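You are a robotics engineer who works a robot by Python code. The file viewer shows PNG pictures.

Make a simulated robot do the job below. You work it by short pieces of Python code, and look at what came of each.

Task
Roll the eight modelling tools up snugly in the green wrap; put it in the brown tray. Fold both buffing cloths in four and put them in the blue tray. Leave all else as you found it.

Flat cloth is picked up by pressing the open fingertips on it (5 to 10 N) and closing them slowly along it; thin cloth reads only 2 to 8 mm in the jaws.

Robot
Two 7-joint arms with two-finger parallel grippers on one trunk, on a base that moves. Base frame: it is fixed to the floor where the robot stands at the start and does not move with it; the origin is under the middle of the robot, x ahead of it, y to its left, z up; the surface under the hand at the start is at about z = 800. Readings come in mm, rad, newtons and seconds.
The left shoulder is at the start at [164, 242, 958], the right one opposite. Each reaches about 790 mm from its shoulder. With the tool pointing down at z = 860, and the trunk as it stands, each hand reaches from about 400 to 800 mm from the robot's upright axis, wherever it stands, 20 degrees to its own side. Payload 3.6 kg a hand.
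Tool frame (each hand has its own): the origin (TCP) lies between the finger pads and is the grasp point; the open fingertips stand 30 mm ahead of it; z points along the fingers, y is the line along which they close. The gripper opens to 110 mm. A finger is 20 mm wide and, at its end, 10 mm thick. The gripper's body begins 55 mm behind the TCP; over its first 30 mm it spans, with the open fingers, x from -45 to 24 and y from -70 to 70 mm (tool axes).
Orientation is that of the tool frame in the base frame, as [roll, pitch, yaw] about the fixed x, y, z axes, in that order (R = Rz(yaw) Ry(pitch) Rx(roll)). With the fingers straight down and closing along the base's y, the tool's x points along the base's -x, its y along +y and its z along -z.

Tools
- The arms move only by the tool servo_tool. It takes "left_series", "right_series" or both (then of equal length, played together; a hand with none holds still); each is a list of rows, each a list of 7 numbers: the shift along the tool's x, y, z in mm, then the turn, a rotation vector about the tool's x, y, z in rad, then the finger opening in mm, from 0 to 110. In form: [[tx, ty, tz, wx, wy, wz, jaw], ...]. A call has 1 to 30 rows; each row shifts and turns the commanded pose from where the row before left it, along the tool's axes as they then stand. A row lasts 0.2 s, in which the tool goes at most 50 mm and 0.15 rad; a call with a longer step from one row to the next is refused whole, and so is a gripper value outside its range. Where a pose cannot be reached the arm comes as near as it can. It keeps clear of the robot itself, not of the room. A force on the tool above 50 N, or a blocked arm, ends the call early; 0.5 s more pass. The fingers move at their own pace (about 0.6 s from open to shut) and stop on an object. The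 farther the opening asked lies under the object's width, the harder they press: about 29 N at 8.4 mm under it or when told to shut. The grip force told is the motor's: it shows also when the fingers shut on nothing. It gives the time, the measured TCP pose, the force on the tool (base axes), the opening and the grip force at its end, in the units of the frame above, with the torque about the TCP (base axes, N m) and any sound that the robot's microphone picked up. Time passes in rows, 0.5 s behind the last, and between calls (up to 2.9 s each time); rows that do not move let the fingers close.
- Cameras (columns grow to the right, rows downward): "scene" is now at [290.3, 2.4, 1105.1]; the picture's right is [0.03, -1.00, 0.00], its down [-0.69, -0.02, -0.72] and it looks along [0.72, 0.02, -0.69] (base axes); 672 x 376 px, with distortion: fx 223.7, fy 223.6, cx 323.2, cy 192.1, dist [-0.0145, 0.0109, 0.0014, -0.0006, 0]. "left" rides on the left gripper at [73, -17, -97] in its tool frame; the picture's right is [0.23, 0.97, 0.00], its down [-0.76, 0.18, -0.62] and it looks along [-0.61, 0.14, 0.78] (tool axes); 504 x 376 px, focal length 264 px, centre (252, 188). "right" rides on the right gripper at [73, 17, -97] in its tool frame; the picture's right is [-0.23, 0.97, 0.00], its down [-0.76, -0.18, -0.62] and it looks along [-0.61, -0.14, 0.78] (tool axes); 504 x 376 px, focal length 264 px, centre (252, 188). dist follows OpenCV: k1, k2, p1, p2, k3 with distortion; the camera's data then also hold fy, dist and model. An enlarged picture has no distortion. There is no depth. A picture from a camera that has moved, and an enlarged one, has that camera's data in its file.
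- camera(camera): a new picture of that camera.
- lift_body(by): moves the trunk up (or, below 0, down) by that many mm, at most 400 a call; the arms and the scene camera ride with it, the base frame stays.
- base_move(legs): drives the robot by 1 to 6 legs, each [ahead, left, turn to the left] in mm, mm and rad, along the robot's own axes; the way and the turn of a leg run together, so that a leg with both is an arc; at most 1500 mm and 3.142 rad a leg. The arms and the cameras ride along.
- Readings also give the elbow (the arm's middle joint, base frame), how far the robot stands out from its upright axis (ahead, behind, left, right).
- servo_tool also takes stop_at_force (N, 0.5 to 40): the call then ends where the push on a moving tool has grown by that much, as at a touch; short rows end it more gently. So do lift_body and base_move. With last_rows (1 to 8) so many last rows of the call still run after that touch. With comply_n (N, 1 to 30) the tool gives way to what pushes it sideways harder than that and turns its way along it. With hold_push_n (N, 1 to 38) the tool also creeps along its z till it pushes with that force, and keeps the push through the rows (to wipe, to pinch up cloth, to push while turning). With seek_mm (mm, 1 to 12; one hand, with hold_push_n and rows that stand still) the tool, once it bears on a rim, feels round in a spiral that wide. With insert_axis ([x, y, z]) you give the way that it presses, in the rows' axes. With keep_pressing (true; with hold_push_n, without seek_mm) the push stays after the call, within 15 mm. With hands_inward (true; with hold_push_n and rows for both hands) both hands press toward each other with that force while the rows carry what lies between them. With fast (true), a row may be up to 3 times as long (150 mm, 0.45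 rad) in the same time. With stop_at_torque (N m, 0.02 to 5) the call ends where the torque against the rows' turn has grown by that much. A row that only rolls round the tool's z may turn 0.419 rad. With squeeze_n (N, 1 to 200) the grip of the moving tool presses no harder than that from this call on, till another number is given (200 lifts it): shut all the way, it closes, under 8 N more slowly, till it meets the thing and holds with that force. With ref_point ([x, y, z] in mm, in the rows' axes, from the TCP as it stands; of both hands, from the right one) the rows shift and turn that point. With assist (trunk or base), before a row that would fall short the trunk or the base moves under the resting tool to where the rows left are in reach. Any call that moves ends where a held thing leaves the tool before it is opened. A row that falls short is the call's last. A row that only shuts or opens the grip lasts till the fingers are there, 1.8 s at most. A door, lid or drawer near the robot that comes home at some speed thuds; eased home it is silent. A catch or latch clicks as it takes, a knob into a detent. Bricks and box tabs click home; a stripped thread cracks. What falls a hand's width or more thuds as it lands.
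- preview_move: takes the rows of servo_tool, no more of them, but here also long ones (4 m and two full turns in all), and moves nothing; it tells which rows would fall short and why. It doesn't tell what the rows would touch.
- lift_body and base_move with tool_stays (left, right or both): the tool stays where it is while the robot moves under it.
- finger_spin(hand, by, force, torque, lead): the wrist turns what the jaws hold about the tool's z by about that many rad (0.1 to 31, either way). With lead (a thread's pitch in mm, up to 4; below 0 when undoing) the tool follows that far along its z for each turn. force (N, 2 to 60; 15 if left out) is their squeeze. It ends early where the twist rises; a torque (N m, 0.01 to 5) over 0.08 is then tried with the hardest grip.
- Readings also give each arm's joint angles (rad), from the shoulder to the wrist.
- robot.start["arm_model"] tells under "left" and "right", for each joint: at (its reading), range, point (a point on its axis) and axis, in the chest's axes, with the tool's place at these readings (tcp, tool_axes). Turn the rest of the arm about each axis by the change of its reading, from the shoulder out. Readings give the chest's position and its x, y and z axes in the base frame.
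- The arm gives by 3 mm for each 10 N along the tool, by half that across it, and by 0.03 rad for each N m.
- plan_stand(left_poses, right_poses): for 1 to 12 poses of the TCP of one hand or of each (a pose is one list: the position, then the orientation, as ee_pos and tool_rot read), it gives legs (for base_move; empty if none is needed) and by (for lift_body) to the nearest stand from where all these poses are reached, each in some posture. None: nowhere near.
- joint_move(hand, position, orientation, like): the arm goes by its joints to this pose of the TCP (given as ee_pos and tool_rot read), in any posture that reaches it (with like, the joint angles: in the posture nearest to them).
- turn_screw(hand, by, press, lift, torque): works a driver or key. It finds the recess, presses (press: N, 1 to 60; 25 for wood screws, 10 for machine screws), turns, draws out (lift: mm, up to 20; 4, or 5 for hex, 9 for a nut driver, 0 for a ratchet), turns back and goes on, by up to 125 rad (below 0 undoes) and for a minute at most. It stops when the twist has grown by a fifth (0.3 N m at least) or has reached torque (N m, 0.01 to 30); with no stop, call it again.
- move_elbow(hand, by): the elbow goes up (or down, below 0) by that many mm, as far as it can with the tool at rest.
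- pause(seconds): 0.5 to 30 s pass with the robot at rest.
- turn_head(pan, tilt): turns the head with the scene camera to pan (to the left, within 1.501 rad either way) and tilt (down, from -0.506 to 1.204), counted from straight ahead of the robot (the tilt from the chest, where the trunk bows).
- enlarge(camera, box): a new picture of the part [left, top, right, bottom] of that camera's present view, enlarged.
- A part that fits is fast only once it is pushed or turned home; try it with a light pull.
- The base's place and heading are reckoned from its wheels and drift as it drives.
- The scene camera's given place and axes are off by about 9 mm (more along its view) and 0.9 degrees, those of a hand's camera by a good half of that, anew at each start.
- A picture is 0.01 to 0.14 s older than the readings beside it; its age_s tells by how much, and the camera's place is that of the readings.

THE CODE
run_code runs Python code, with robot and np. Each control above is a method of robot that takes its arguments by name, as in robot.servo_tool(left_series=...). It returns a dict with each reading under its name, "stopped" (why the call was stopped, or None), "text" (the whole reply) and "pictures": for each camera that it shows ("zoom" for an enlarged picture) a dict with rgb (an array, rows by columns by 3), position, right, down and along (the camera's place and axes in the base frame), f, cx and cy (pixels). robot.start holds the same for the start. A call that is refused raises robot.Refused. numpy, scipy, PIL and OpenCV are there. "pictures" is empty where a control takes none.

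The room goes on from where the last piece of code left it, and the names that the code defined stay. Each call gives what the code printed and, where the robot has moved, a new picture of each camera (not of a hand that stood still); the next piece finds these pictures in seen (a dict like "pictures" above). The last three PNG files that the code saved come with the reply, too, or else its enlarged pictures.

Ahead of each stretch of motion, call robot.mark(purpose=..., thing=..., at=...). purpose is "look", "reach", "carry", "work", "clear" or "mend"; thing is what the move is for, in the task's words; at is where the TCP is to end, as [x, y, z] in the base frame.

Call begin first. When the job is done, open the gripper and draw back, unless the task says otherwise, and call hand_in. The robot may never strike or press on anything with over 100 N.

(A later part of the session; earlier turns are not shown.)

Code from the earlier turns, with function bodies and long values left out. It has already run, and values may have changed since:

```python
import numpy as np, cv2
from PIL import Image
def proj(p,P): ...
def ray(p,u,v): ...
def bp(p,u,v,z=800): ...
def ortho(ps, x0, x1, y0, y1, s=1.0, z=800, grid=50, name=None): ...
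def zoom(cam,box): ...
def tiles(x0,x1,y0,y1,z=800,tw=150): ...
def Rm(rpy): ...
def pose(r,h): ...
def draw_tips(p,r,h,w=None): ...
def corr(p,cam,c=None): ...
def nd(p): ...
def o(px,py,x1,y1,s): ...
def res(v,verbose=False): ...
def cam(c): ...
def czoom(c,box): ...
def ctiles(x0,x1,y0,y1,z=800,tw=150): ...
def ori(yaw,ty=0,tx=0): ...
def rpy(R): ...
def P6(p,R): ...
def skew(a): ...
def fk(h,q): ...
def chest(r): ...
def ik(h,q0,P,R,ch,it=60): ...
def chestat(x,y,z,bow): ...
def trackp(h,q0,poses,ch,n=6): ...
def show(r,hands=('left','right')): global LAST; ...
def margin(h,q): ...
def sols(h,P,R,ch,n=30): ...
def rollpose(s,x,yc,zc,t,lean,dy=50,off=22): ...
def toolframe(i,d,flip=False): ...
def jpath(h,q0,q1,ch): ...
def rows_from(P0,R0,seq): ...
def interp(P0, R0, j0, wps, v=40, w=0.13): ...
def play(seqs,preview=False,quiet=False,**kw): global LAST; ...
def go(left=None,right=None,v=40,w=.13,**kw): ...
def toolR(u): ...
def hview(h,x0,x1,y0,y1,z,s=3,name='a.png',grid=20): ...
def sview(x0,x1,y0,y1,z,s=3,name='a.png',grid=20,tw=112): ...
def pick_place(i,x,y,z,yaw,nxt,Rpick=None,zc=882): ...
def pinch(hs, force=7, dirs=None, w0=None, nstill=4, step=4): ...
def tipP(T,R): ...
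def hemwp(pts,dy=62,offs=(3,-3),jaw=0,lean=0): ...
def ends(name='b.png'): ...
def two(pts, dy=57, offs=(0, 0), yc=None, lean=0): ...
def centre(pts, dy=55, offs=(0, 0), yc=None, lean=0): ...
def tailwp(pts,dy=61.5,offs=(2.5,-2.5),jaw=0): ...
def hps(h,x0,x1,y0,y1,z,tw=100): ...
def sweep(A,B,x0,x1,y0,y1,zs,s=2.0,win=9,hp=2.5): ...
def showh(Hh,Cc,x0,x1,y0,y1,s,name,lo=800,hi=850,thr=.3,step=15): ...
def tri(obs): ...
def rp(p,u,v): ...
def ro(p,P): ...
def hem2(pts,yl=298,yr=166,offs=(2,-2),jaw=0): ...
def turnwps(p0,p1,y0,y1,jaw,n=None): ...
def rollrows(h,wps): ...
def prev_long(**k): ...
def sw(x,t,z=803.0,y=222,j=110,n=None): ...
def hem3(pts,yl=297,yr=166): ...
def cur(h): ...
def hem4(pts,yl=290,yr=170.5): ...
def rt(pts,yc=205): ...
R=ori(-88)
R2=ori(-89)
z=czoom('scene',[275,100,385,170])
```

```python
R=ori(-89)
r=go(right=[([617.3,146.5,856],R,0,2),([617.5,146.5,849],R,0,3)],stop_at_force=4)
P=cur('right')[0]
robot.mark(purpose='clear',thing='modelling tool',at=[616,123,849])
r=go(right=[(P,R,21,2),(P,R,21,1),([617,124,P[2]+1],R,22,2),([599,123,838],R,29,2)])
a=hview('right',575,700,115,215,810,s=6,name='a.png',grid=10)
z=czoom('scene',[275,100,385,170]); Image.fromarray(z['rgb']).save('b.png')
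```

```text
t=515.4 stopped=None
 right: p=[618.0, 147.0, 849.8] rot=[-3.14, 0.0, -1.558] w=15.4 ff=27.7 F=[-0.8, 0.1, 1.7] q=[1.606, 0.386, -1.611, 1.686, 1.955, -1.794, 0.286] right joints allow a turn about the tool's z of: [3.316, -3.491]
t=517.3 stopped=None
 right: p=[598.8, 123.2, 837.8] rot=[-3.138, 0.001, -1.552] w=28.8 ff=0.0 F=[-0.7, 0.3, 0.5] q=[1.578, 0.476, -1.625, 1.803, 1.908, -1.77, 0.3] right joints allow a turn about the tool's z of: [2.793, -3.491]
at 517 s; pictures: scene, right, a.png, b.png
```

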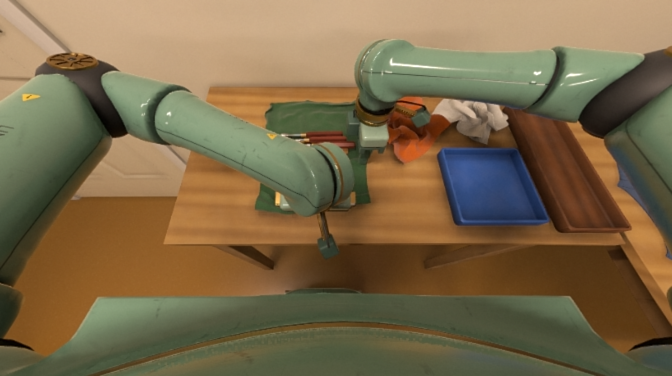

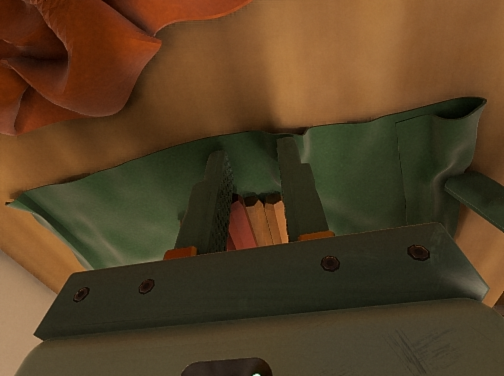

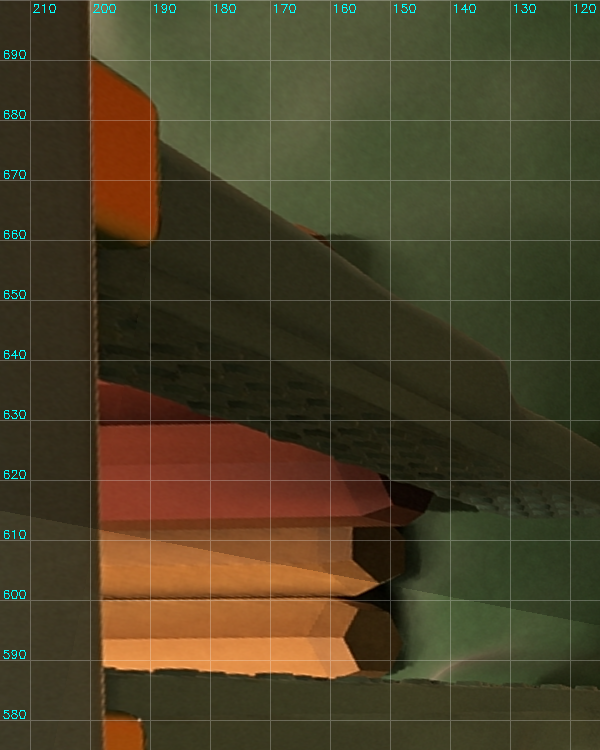

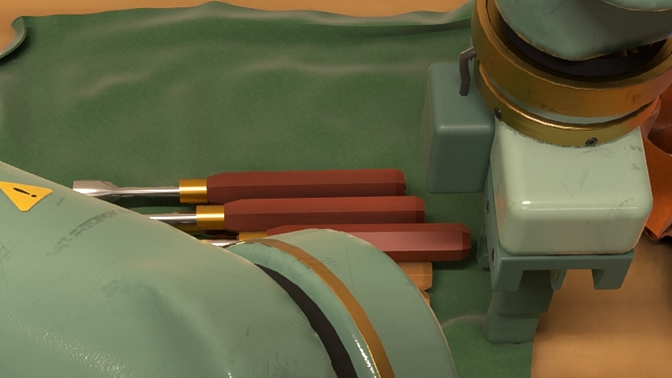

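```python
R=ori(-89.3)
robot.mark(purpose='work',thing='modelling tools',at=[596.5,160.5,835])
r=go(right=[([596.7,128,836],R,29,1),([596.5,160.5,835.2],R,29,8)],stop_at_force=8)
a=hview('right',575,700,135,235,810,s=6,name='a.png',grid=10)
z=czoom('scene',[275,100,385,170]); Image.fromarray(z['rgb']).save('b.png')
```

```text
t=519.6 stopped=None
 right: p=[596.2, 161.0, 834.6] rot=[3.134, 0.002, -1.56] w=28.8 ff=0.1 F=[-0.6, -0.2, 0.8] q=[1.58, 0.36, -1.637, 1.73, 1.918, -1.768, 0.351] right joints allow a turn about the tool's z of: [2.793, -3.491]
at 520 s; pictures: scene, right, a.png, b.png
```

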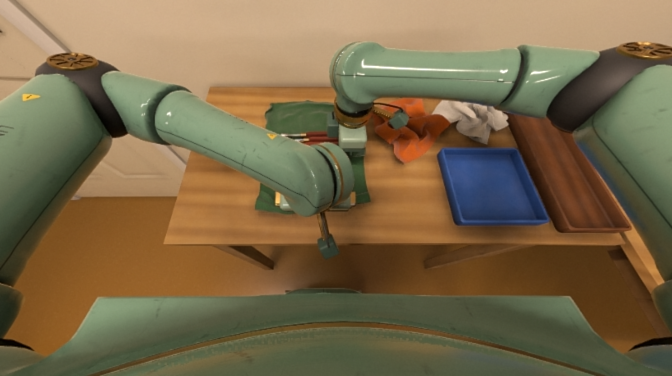

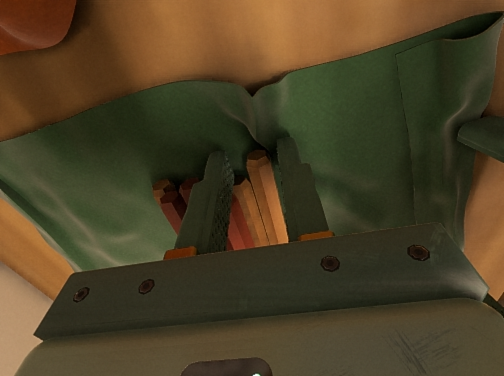

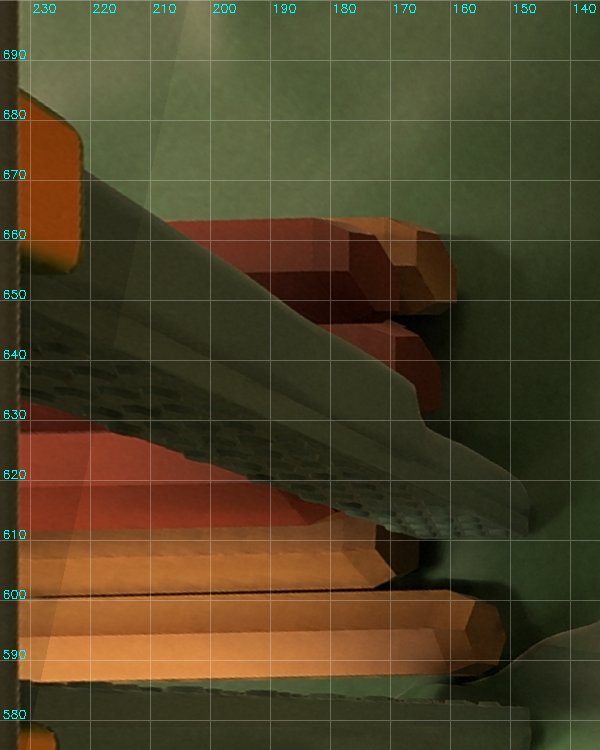

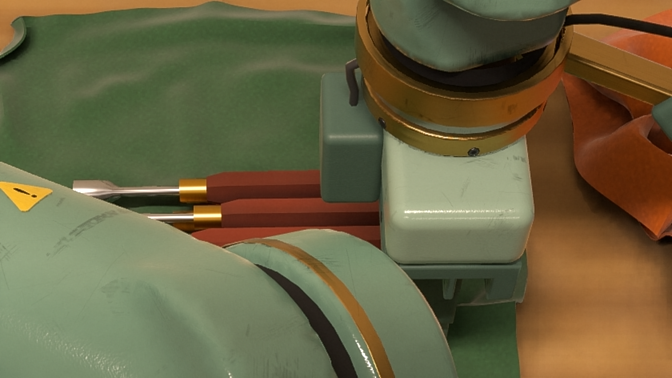

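```python
R=ori(-89.3)
robot.mark(purpose='reach',thing='modelling tool',at=[594,160,835.5])
r=go(right=[([594,160,835.6],R,14,2),([593.5,160,835.6],R,0,3)])
robot.mark(purpose='carry',thing='modelling tool',at=[639.5,170,861.5])
r=go(right=[([590,160,846],R,0,2),([594,163,872],R,0,2),([620,167,880],R,0,1),([639,170,875],R,0,2)])
z=czoom('right',[140,60,400,255]); Image.fromarray(z['rgb']).resize((1008,752),Image.LANCZOS).save('b.png')
a=hview('right',575,700,135,235,823,s=6,name='a.png',grid=10)
```

```text
t=521.0 stopped=None
 right: p=[593.5, 159.9, 835.4] rot=[-3.142, -0.007, -1.561] w=15.4 ff=29.0 F=[0.1, 0.0, 0.6] q=[1.585, 0.363, -1.644, 1.747, 1.915, -1.773, 0.37] right joints allow a turn about the tool's z of: [3.142, -3.491]
t=522.8 stopped=None
 right: p=[638.7, 169.5, 875.2] rot=[3.141, 0.0, -1.56] w=15.4 ff=28.4 F=[-0.2, 0.1, -0.2] q=[1.662, 0.298, -1.595, 1.564, 2.033, -1.829, 0.262] right joints allow a turn about the tool's z of: [3.316, -3.665]
at 523 s; pictures: scene, right, b.png, a.png
```

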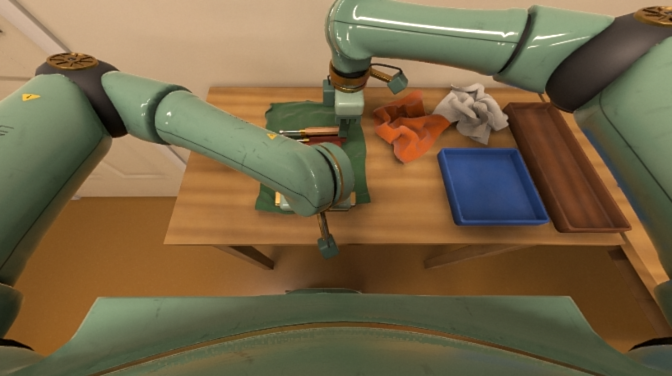

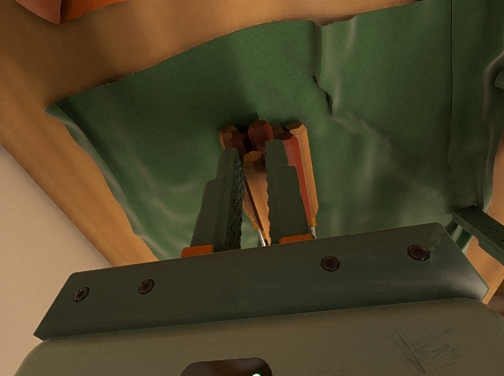

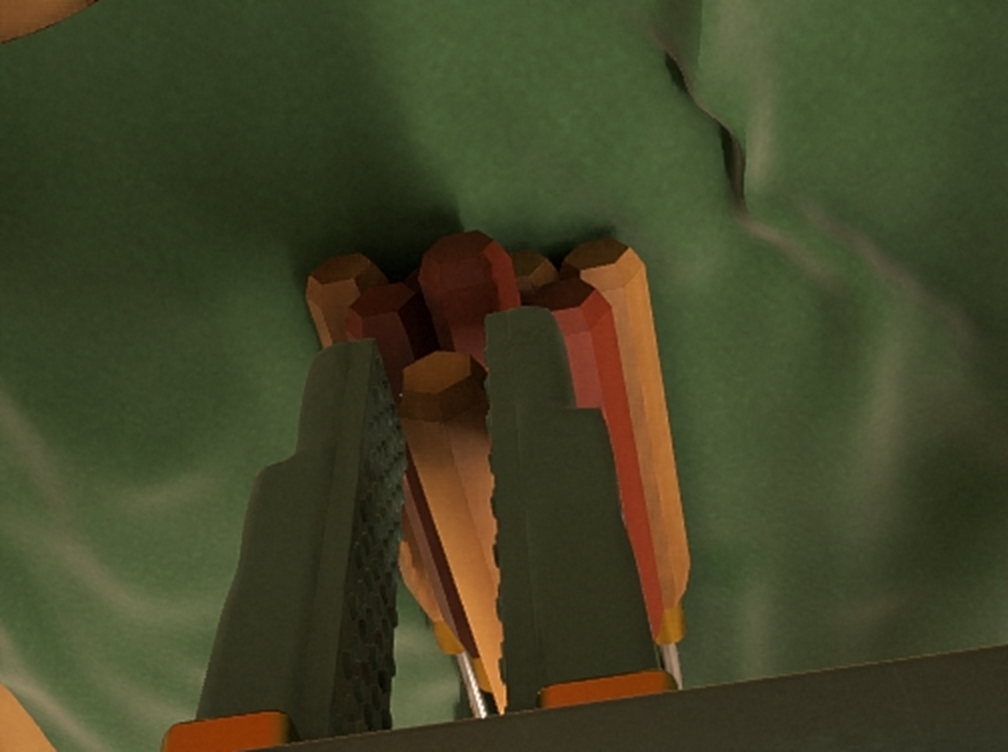

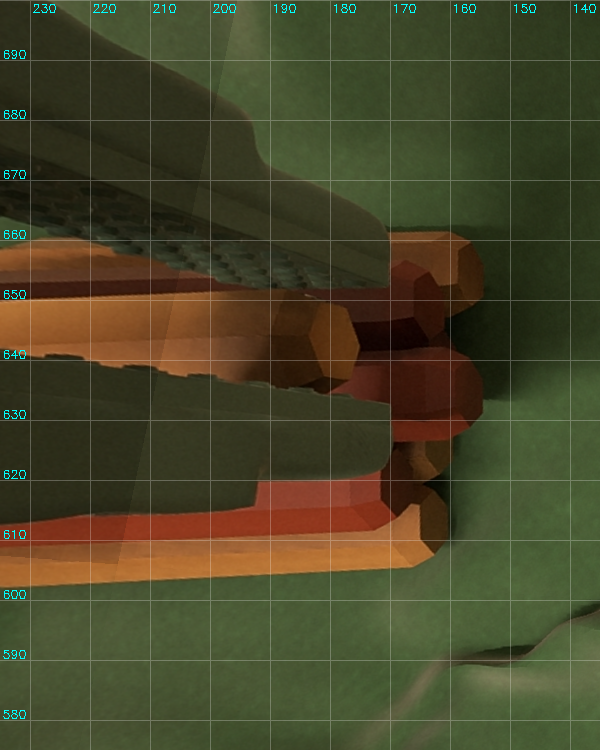

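```python
R=ori(-88.7)
r=go(right=[([641.7,170,868],R,0,2),([641.7,170,861.3],R,0,3)],stop_at_force=3)
P=cur('right')[0]
robot.mark(purpose='clear',thing='modelling tool',at=[645,165,890])
r=go(right=[(P+[0,0,.5],R,22,2),(P+[0,0,1],R,24,1),([645,168,886],R,45,2)])
z=czoom('right',[140,60,400,255]); Image.fromarray(z['rgb']).resize((1008,752),Image.LANCZOS).save('b.png')
sview(380,830,80,400,802,s=2.2,name='c.png',grid=20)
hview('right',430,800,80,300,803,s=2.7,name='a.png',grid=20)
```

```text
t=524.2 stopped=None
 right: p=[641.8, 170.5, 861.8] rot=[-3.135, 0.002, -1.546] w=15.4 ff=28.8 F=[-0.7, 0.3, 0.8] q=[1.63, 0.291, -1.595, 1.546, 1.99, -1.808, 0.23] right joints allow a turn about the tool's z of: [3.316, -3.665]
t=525.7 stopped=None
 right: p=[644.6, 167.6, 885.5] rot=[3.14, 0.002, -1.546] w=44.8 ff=0.0 F=[0.0, 0.5, 0.2] q=[1.681, 0.298, -1.585, 1.546, 2.063, -1.847, 0.236] right joints allow a turn about the tool's z of: [3.316, -3.665]
at 526 s; pictures: scene, right, b.png, c.png, a.png
```

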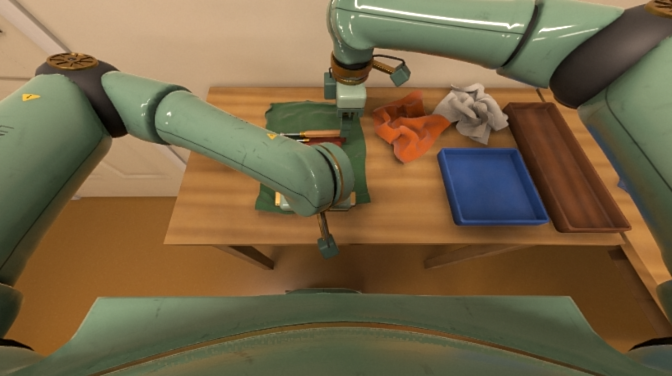

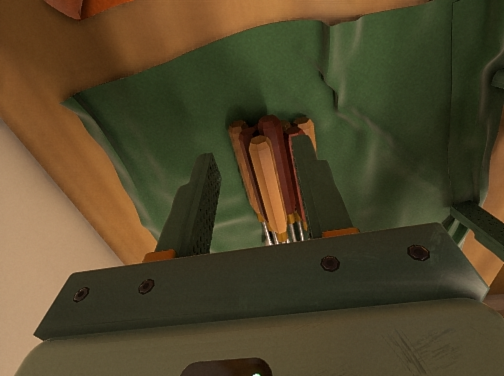

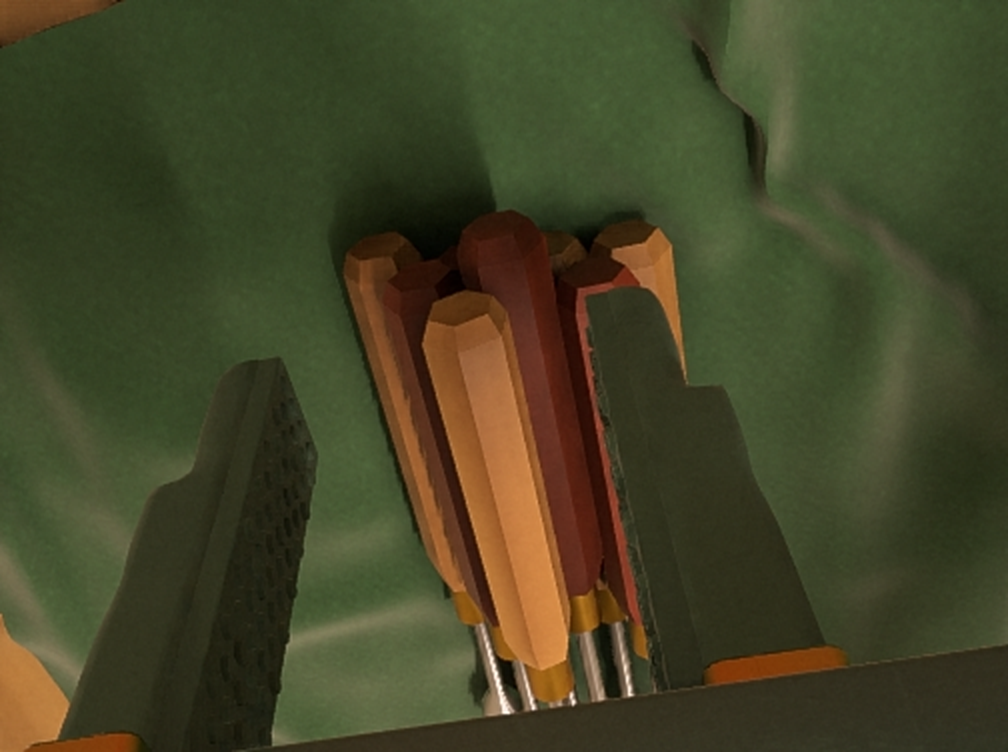

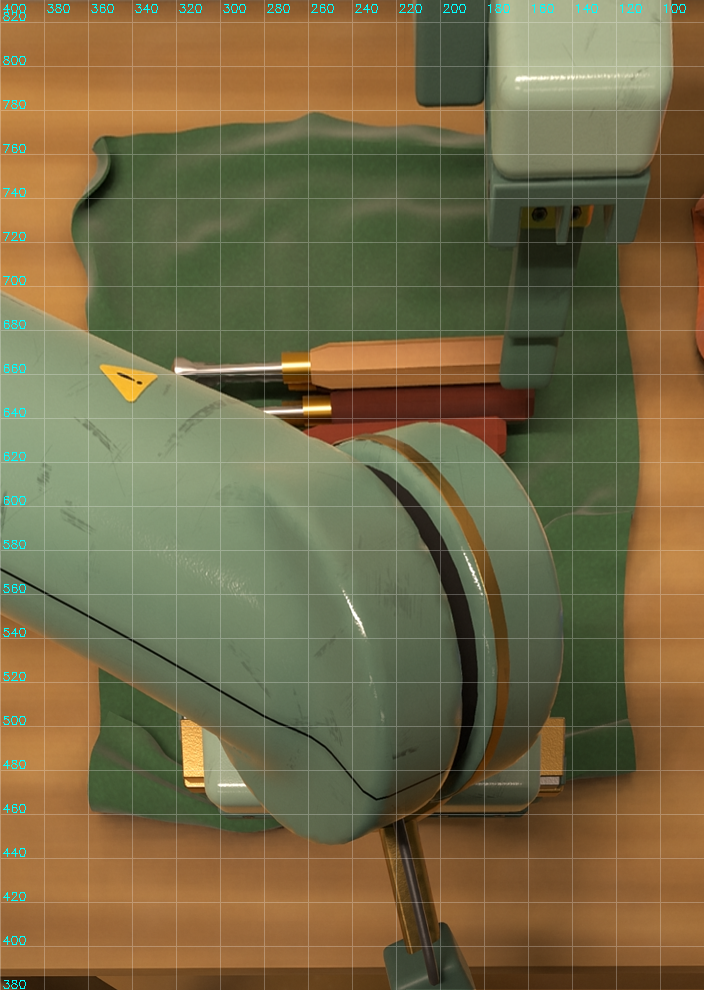

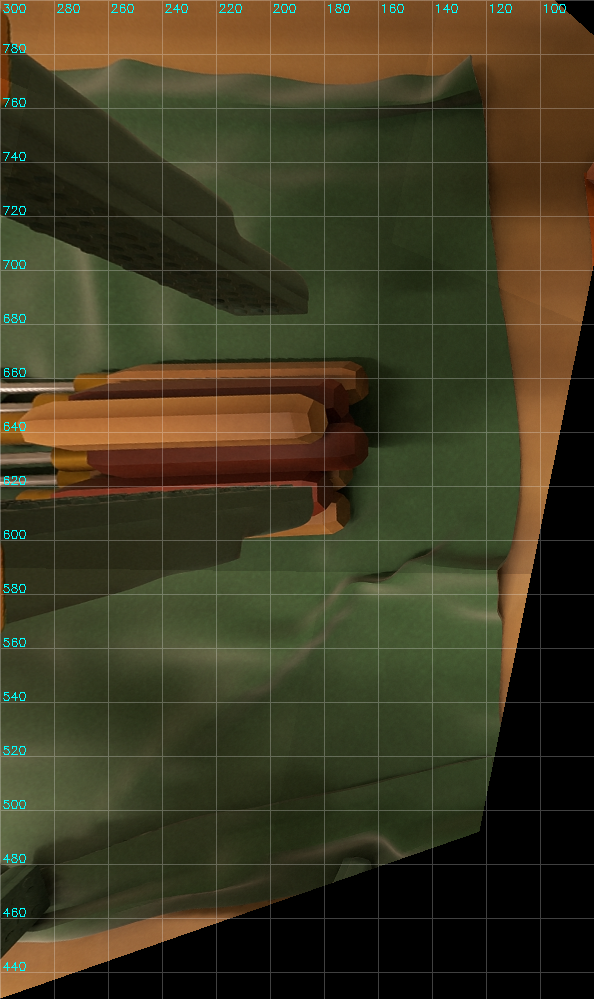

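```python
robot.mark(purpose='reach',thing='green wrap',at=[641,213,833])
Rr=ori(-88.7,2)
PL,RL=cur('left')
r=go(left=[(PL+[-3,0,22],RL,110,2),sw(505,-12,z=832,y=232,n=2),sw(531,-12,z=822,y=232,n=3)],
     right=[([640,210,882],Rr,86,2),([640,212,850],Rr,86,2),([640.5,212,836],Rr,82,3)])
pl=cam('left'); Image.fromarray(pl['rgb']).resize((1008,752),Image.LANCZOS).save('b.png')
hview('left',430,620,100,380,805,s=3.2,name='a.png',grid=20)
```

```text
t=527.5 stopped=None
 left: p=[525.3, 232.2, 852.0] rot=[-3.136, 0.208, -3.142] w=110.0 ff=0.2 F=[-0.5, 0.2, -0.3] q=[1.56, 0.316, -1.655, 2.087, 1.733, -1.927, 2.41]
 right: p=[640.4, 212.2, 835.8] rot=[3.103, 0.001, -1.546] w=83.2 ff=0.0 F=[-0.3, 0.4, 0.7] q=[1.583, 0.147, -1.609, 1.375, 1.984, -1.785, 0.197] left joints allow a turn about the tool's z of: [5.585, -0.524] right joints allow a turn about the tool's z of: [3.316, -3.316]
at 527 s; pictures: scene, right, left, b.png, a.png
```

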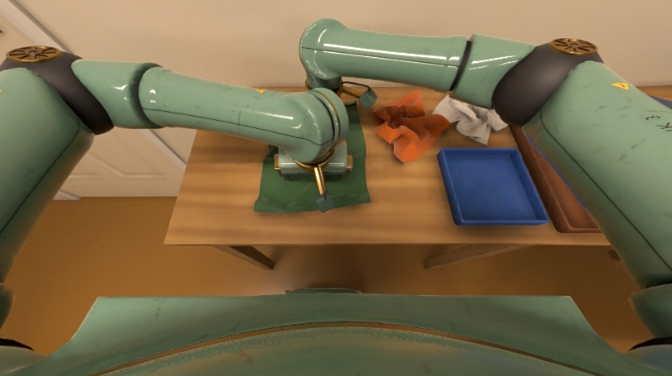

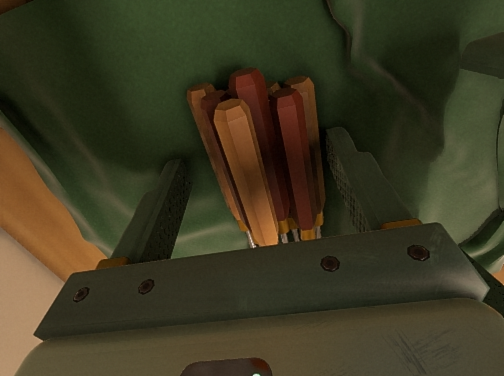

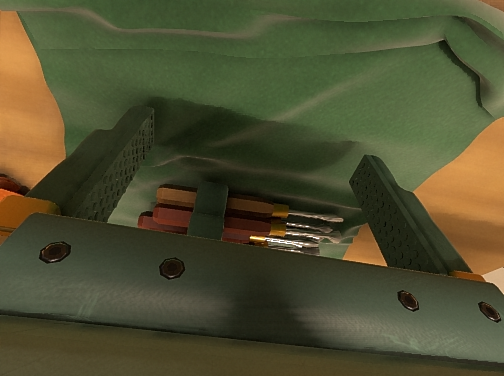

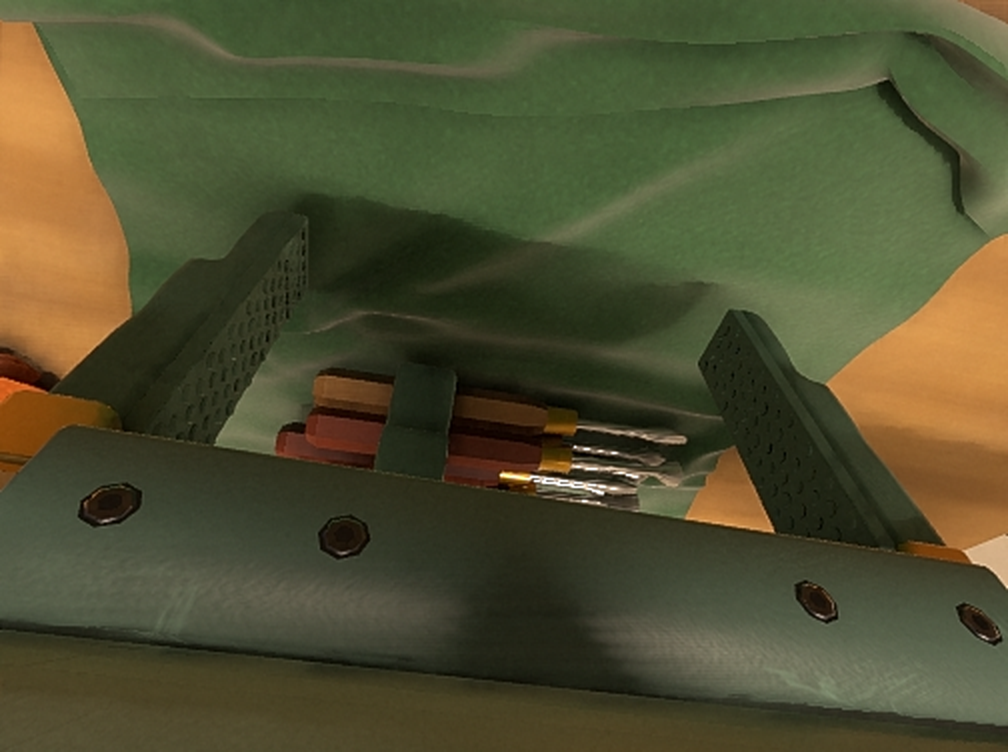

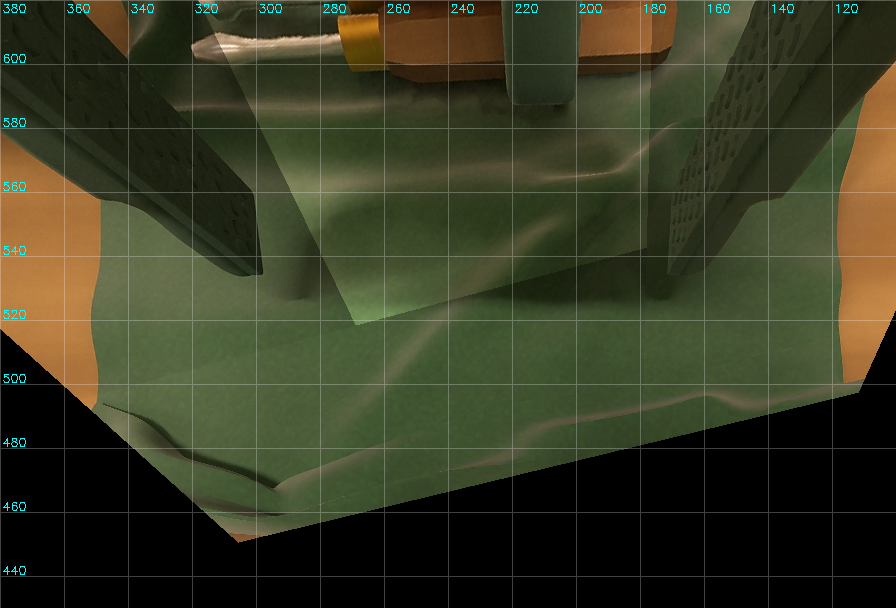

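```python
robot.mark(purpose='work',thing='green wrap',at=[640.5,212,832])
P,R=cur('right')
r=go(right=[(P,R,82,7)],hold_push_n=8,keep_pressing=True)
robot.mark(purpose='work',thing='green wrap',at=[420,232,835])
wps=[sw(532,-12,z=805,y=232,n=2)]
r=go(left=wps,quiet=True)
wps=[sw(532,-12,z=805,y=232,n=4),sw(485,0,z=805,y=232,n=6),sw(440,12,z=805,y=232,n=6),sw(408,21,z=805,y=232,n=5)]
go(left=wps,preview=True)
r=go(left=wps,hold_push_n=3)
sview(380,830,80,400,802,s=2.2,name='c.png',grid=20)
pl=cam('left'); Image.fromarray(pl['rgb']).resize((1008,752),Image.LANCZOS).save('b.png')
```

```text
t=529.0 stopped=None
 right: p=[640.3, 212.7, 831.9] rot=[3.121, 0.002, -1.548] w=83.0 ff=0.0 F=[-1.6, -0.5, 8.5] q=[1.574, 0.15, -1.611, 1.386, 1.953, -1.77, 0.201] right joints allow a turn about the tool's z of: [3.316, -3.316]
every row is in reach
t=534.3 stopped=None
 left: p=[420.6, 231.6, 838.1] rot=[3.133, -0.368, -3.136] w=110.0 ff=0.1 F=[-0.1, -0.9, 2.0] q=[1.487, 0.309, -1.658, 2.042, 2.168, -1.794, 2.295] left joints allow a turn about the tool's z of: [5.934, -1.745]
at 534 s; pictures: scene, right, left, c.png, b.png
```

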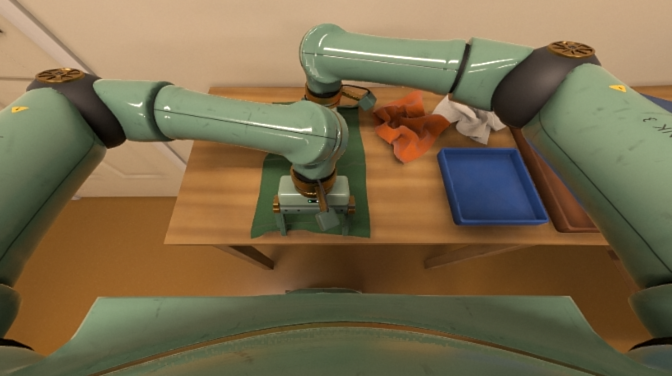

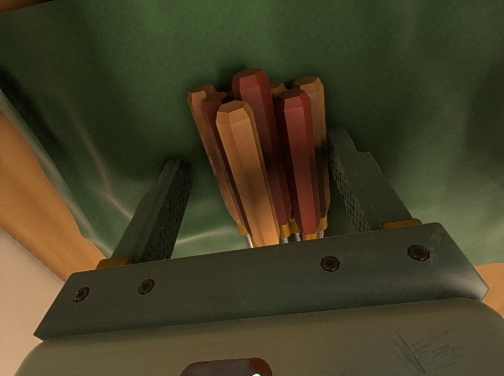

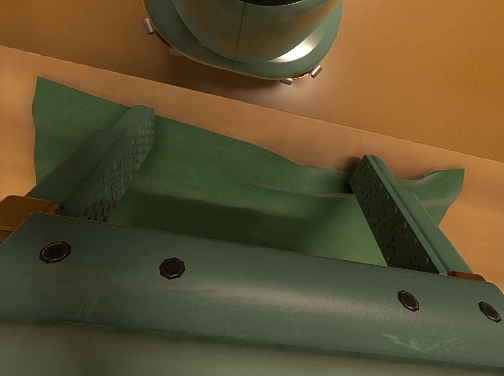

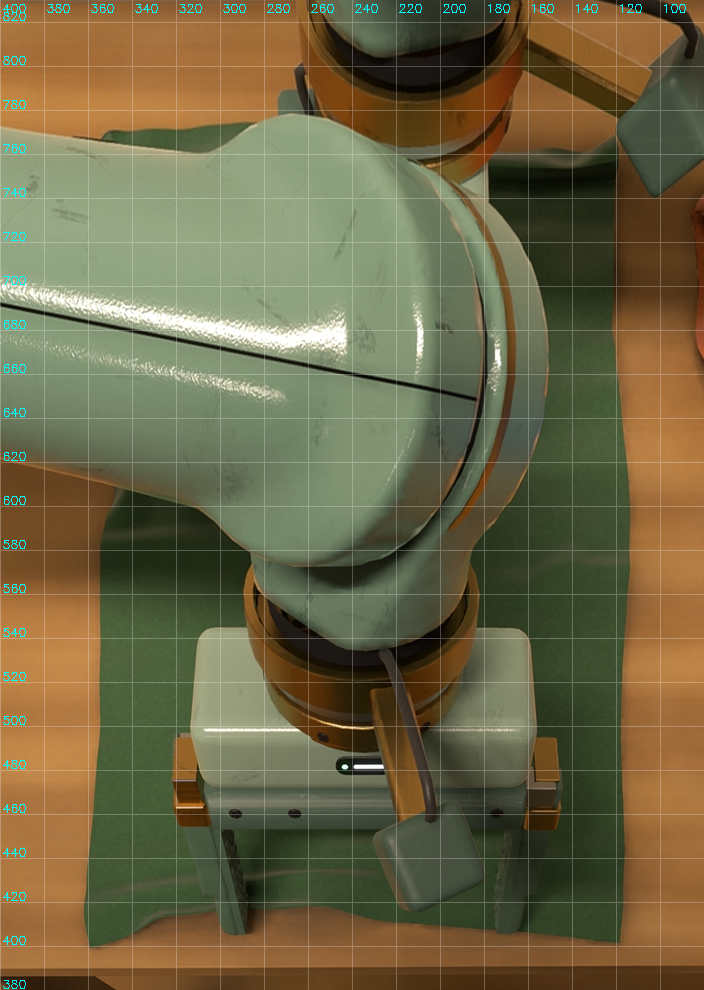

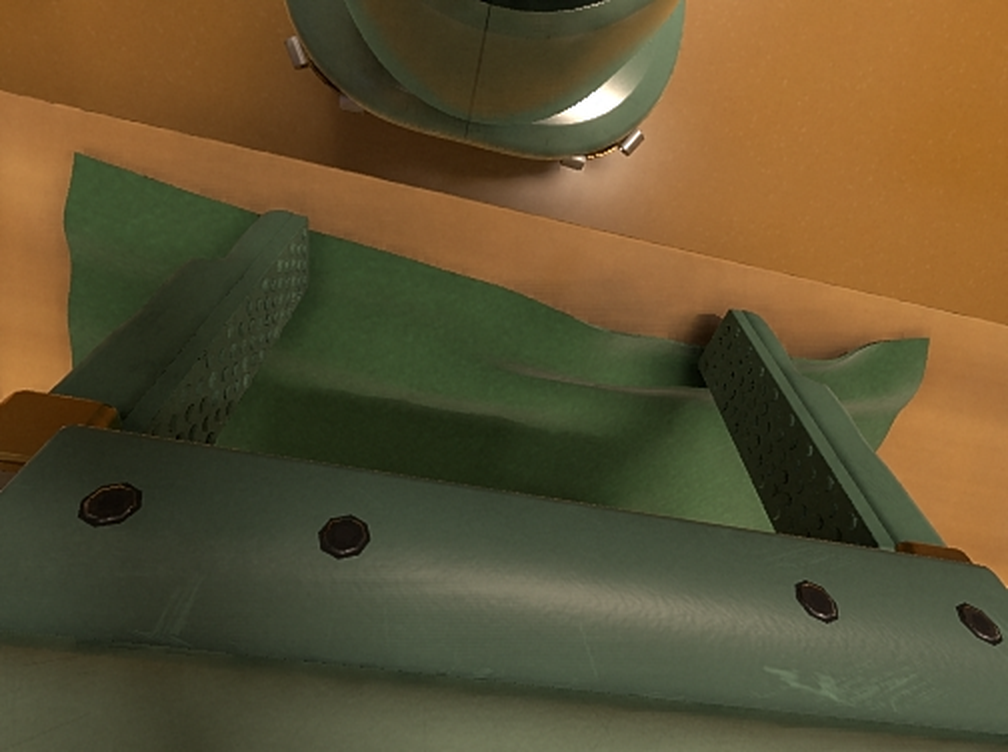

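```python
robot.mark(purpose='reach',thing='green wrap',at=[745,237,860])
PL,RL=cur('left'); PR,RR=cur('right')
L=[(PL+[10,0,25],RL,105,1),([450,262,880],ori(160,14),90,3),([490,295,890],ori(130,6),70,4),([560,306,892],ori(100,0),50,4),([670,304,888],ori(90,0),34,3),([742,303,862],ori(90,0),28,3)]
Rr=[(PR+[-1,0,12],RR,88,2),([640,208,886],ori(-90),88,2),([690,176,888],ori(-90),60,4),([742,172,862],ori(-90),28,6)]
go(left=L,right=Rr,preview=True)
r=go(left=L,right=Rr)
hview('left',660,800,250,390,806,s=5,name='a.png',grid=10)
hview('right',660,800,90,230,806,s=5,name='b.png',grid=10)
z=czoom('scene',[255,85,385,160]); Image.fromarray(z['rgb']).save('c.png')
```

```text
every row is in reach
t=538.5 stopped=None
 left: p=[742.1, 304.1, 861.2] rot=[-3.138, 0.004, 1.572] w=27.0 ff=0.0 F=[-0.4, -0.4, 0.4] q=[1.372, 0.166, -1.011, 1.077, 1.761, -2.204, -0.052]
 right: p=[743.2, 171.7, 857.4] rot=[3.124, -0.002, -1.567] w=27.8 ff=0.1 F=[-0.5, 0.5, 0.3] q=[1.614, 0.054, -1.51, 0.881, 2.002, -1.838, -0.169] left joints allow a turn about the tool's z of: [2.967, -3.142] right joints allow a turn about the tool's z of: [3.316, -2.793]
at 539 s; pictures: scene, right, left, a.png, b.png, c.png
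```

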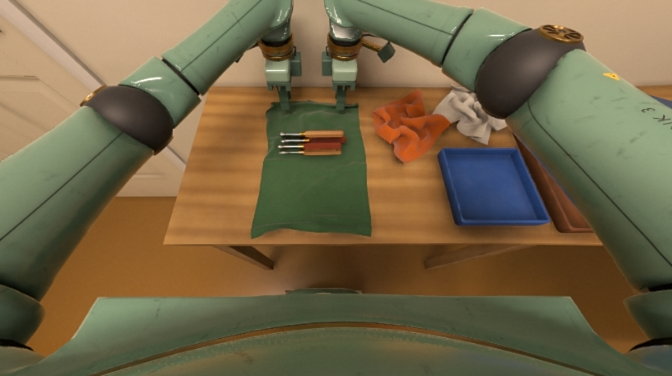

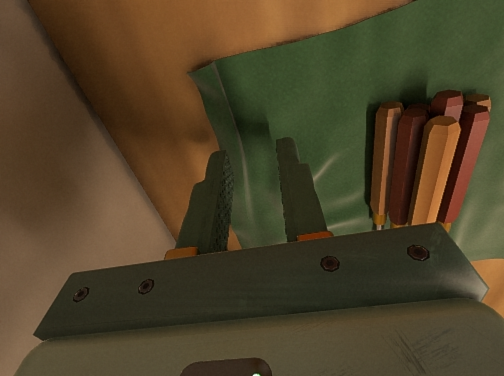

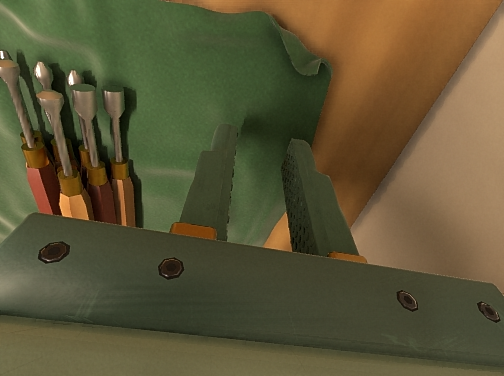

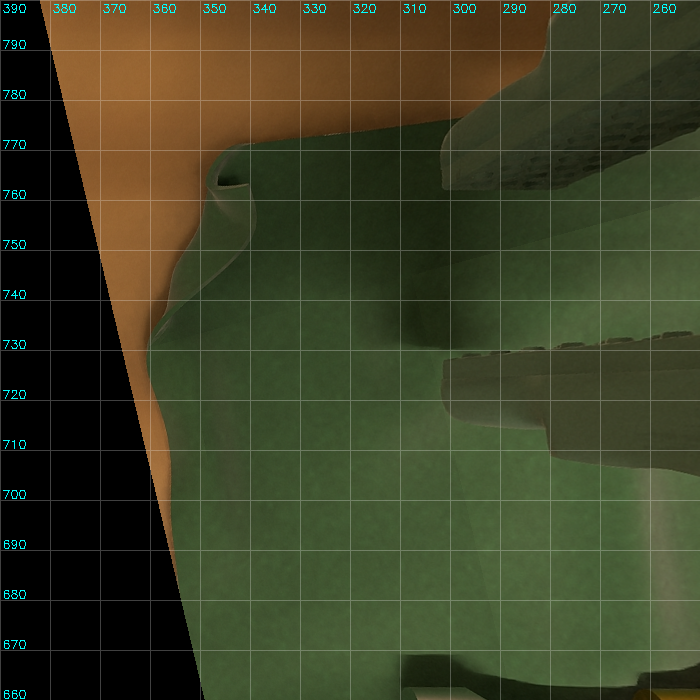

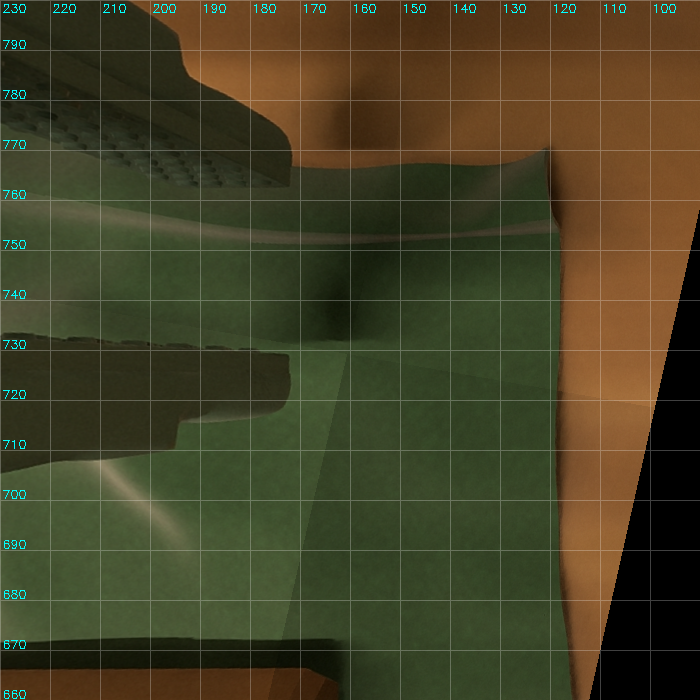

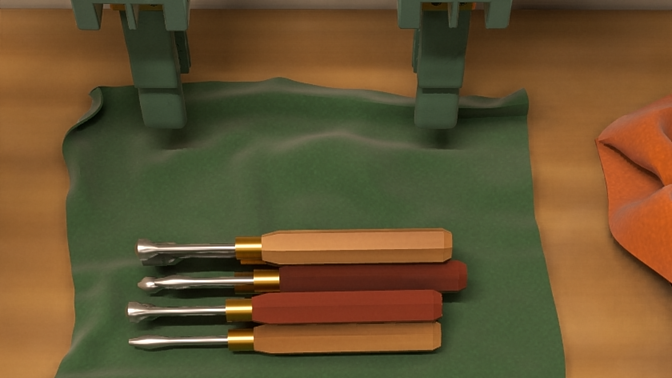

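```python
robot.mark(purpose='reach',thing='green wrap',at=[752,237,832])
r=go(left=[([756,303,835.5],ori(90),26,3)],right=[([749,172,834.5],ori(-90),26,3)],quiet=True)
r=pinch(['left','right'],force=7,dirs={'left':[-1,0,0],'right':[-1,0,0]},nstill=5)
ends('a.png')
```

```text
t=542.9 stopped=None
 left: p=[745.8, 301.6, 833.8] rot=[3.135, 0.0, 1.567] w=1.8 ff=28.7 F=[0.9, -0.8, 5.3] q=[1.333, 0.141, -1.012, 1.019, 1.655, -2.11, -0.145]
 right: p=[737.6, 171.5, 831.3] rot=[-3.137, 0.004, -1.574] w=2.0 ff=28.7 F=[1.3, 0.8, 6.5] q=[1.564, 0.075, -1.517, 0.929, 1.922, -1.765, -0.166] left joints allow a turn about the tool's z of: [2.793, -3.142] right joints allow a turn about the tool's z of: [3.316, -2.793]
at 543 s; pictures: scene, right, left, a.png
```

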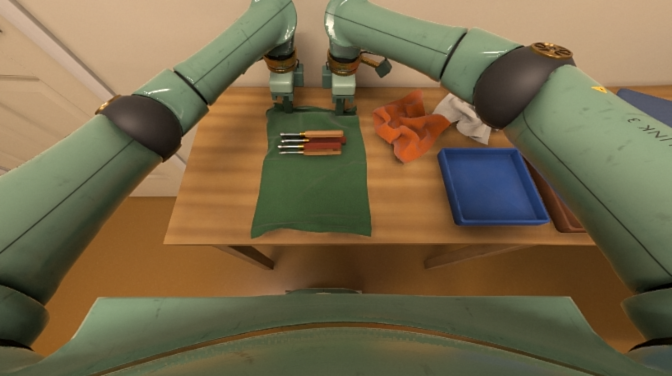

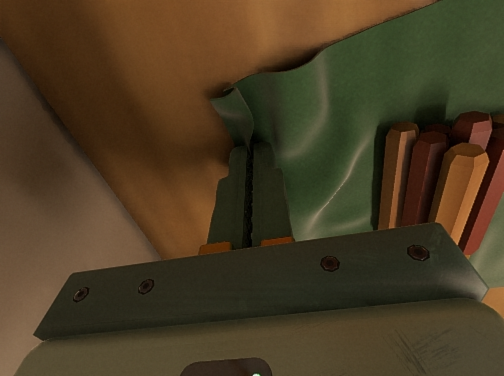

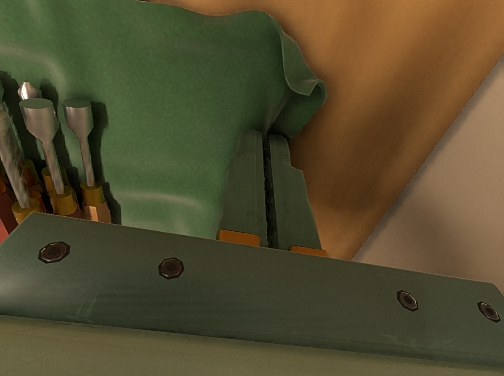

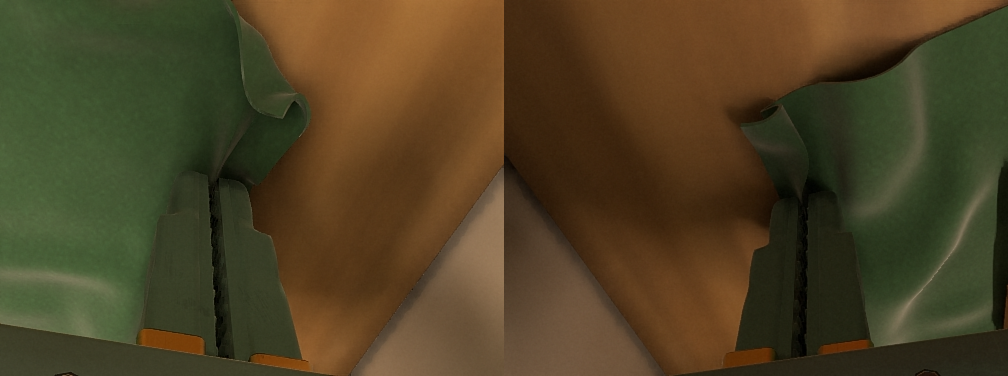

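```python
def invol(cs,r,L,th,sgn=1):
    # cloth leaves under cs[0] going +x (sgn 1) or -x (sgn -1), is wound over the centres cs; th = turned angle in deg
    cs=[np.array([c[0]*sgn,c[1]],float) for c in cs]; k=0; rem=L
    while k+1<len(cs):
        d=cs[k+1]-cs[k]; a=np.degrees(np.arctan2(d[1],d[0]))%360
        if th>a: rem-=np.linalg.norm(d); k+=1
        else: break
    t=np.radians(th); rem-=r*t
    p=cs[k]+r*np.array([np.sin(t),-np.cos(t)])+rem*np.array([np.cos(t),np.sin(t)])
    return p[0]*sgn,p[1],rem
cs=[(655,810),(641,836),(618,823),(610,810)]
for th in range(20,200,15): print(th,np.round(invol(cs,9,89,th),1))
robot.mark(purpose='work',thing='green wrap',at=[612,237,872])
pts=[]
for th,t in((15,0),(30,-3),(45,-6),(60,-10),(75,-14),(90,-18),(105,-22),(120,-27),(135,-32)):
    x,z,_=invol(cs,9,88,th); pts.append((x,z,t,1))
W=hem2(pts,yl=303,yr=171,offs=(2,-1))
r=go(left=W['left'],right=W['right'])
ends('a.png')
```

```text
20 [738.8 830.9  85.9]
35 [728.6 850.5  83.5]
50 [714.1 866.4  81.1]
65 [696.5 877.6  78.8]
80 [677.1 883.7  76.4]
95 [657.5 884.6  74.1]
110 [638.9 880.5  71.7]
125 [625.5 873.8  39.8]
140 [618.1 867.   37.5]
155 [613.  859.   35.1]
170 [610.3 850.6  32.8]
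185 [609.9 842.3  30.4]
t=545.0 stopped=None
 left: p=[607.0, 303.4, 892.1] rot=[2.588, 0.002, 1.574] w=1.8 ff=29.0 F=[-0.1, 0.5, -1.4] q=[1.199, 0.506, -1.211, 2.187, 1.436, -2.288, 0.627]
 right: p=[604.1, 171.5, 890.3] rot=[-2.585, -0.004, -1.574] w=2.0 ff=29.5 F=[-0.2, 0.4, 0.3] q=[1.712, 0.353, -1.747, 2.075, 1.468, -1.871, 0.815] left joints allow a turn about the tool's z of: [3.665, -3.142] right joints allow a turn about the tool's z of: [2.094, -3.84]
at 545 s; pictures: scene, right, left, a.png
```

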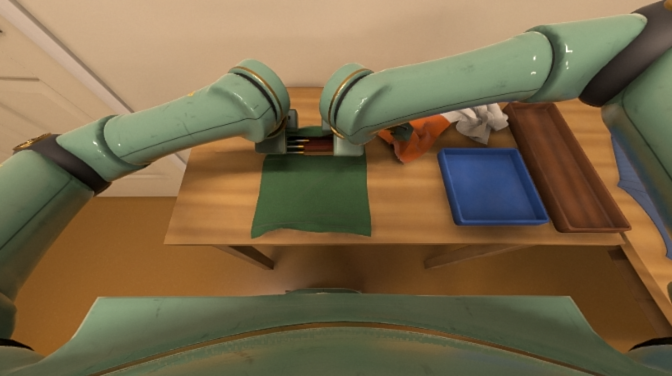

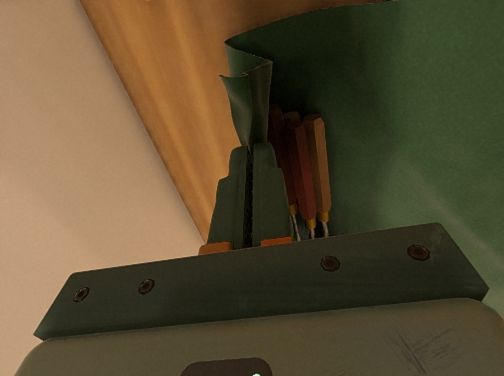

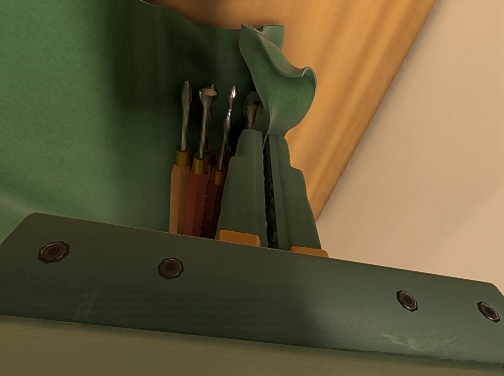

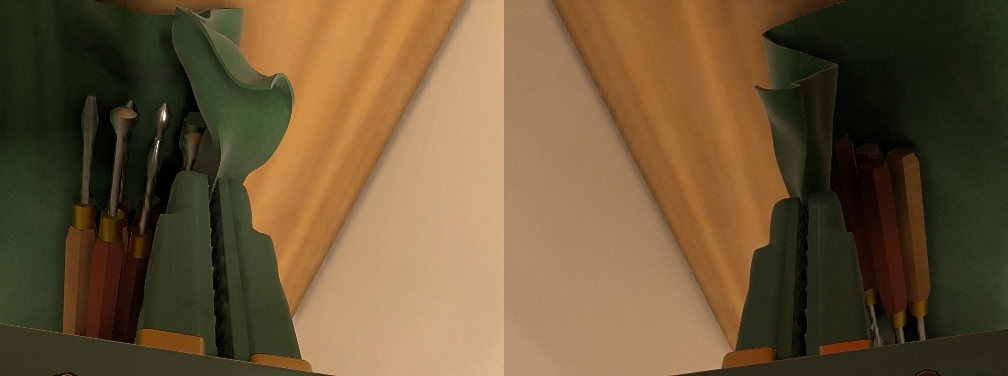

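```python
hview('right',560,700,90,230,810,s=5,name='b.png',grid=10)
hview('left',560,700,250,390,810,s=5,name='a.png',grid=10)
z=czoom('scene',[255,105,385,180]); Image.fromarray(z['rgb']).save('c.png')
```

```text
at 545 s; pictures: b.png, a.png, c.png
```

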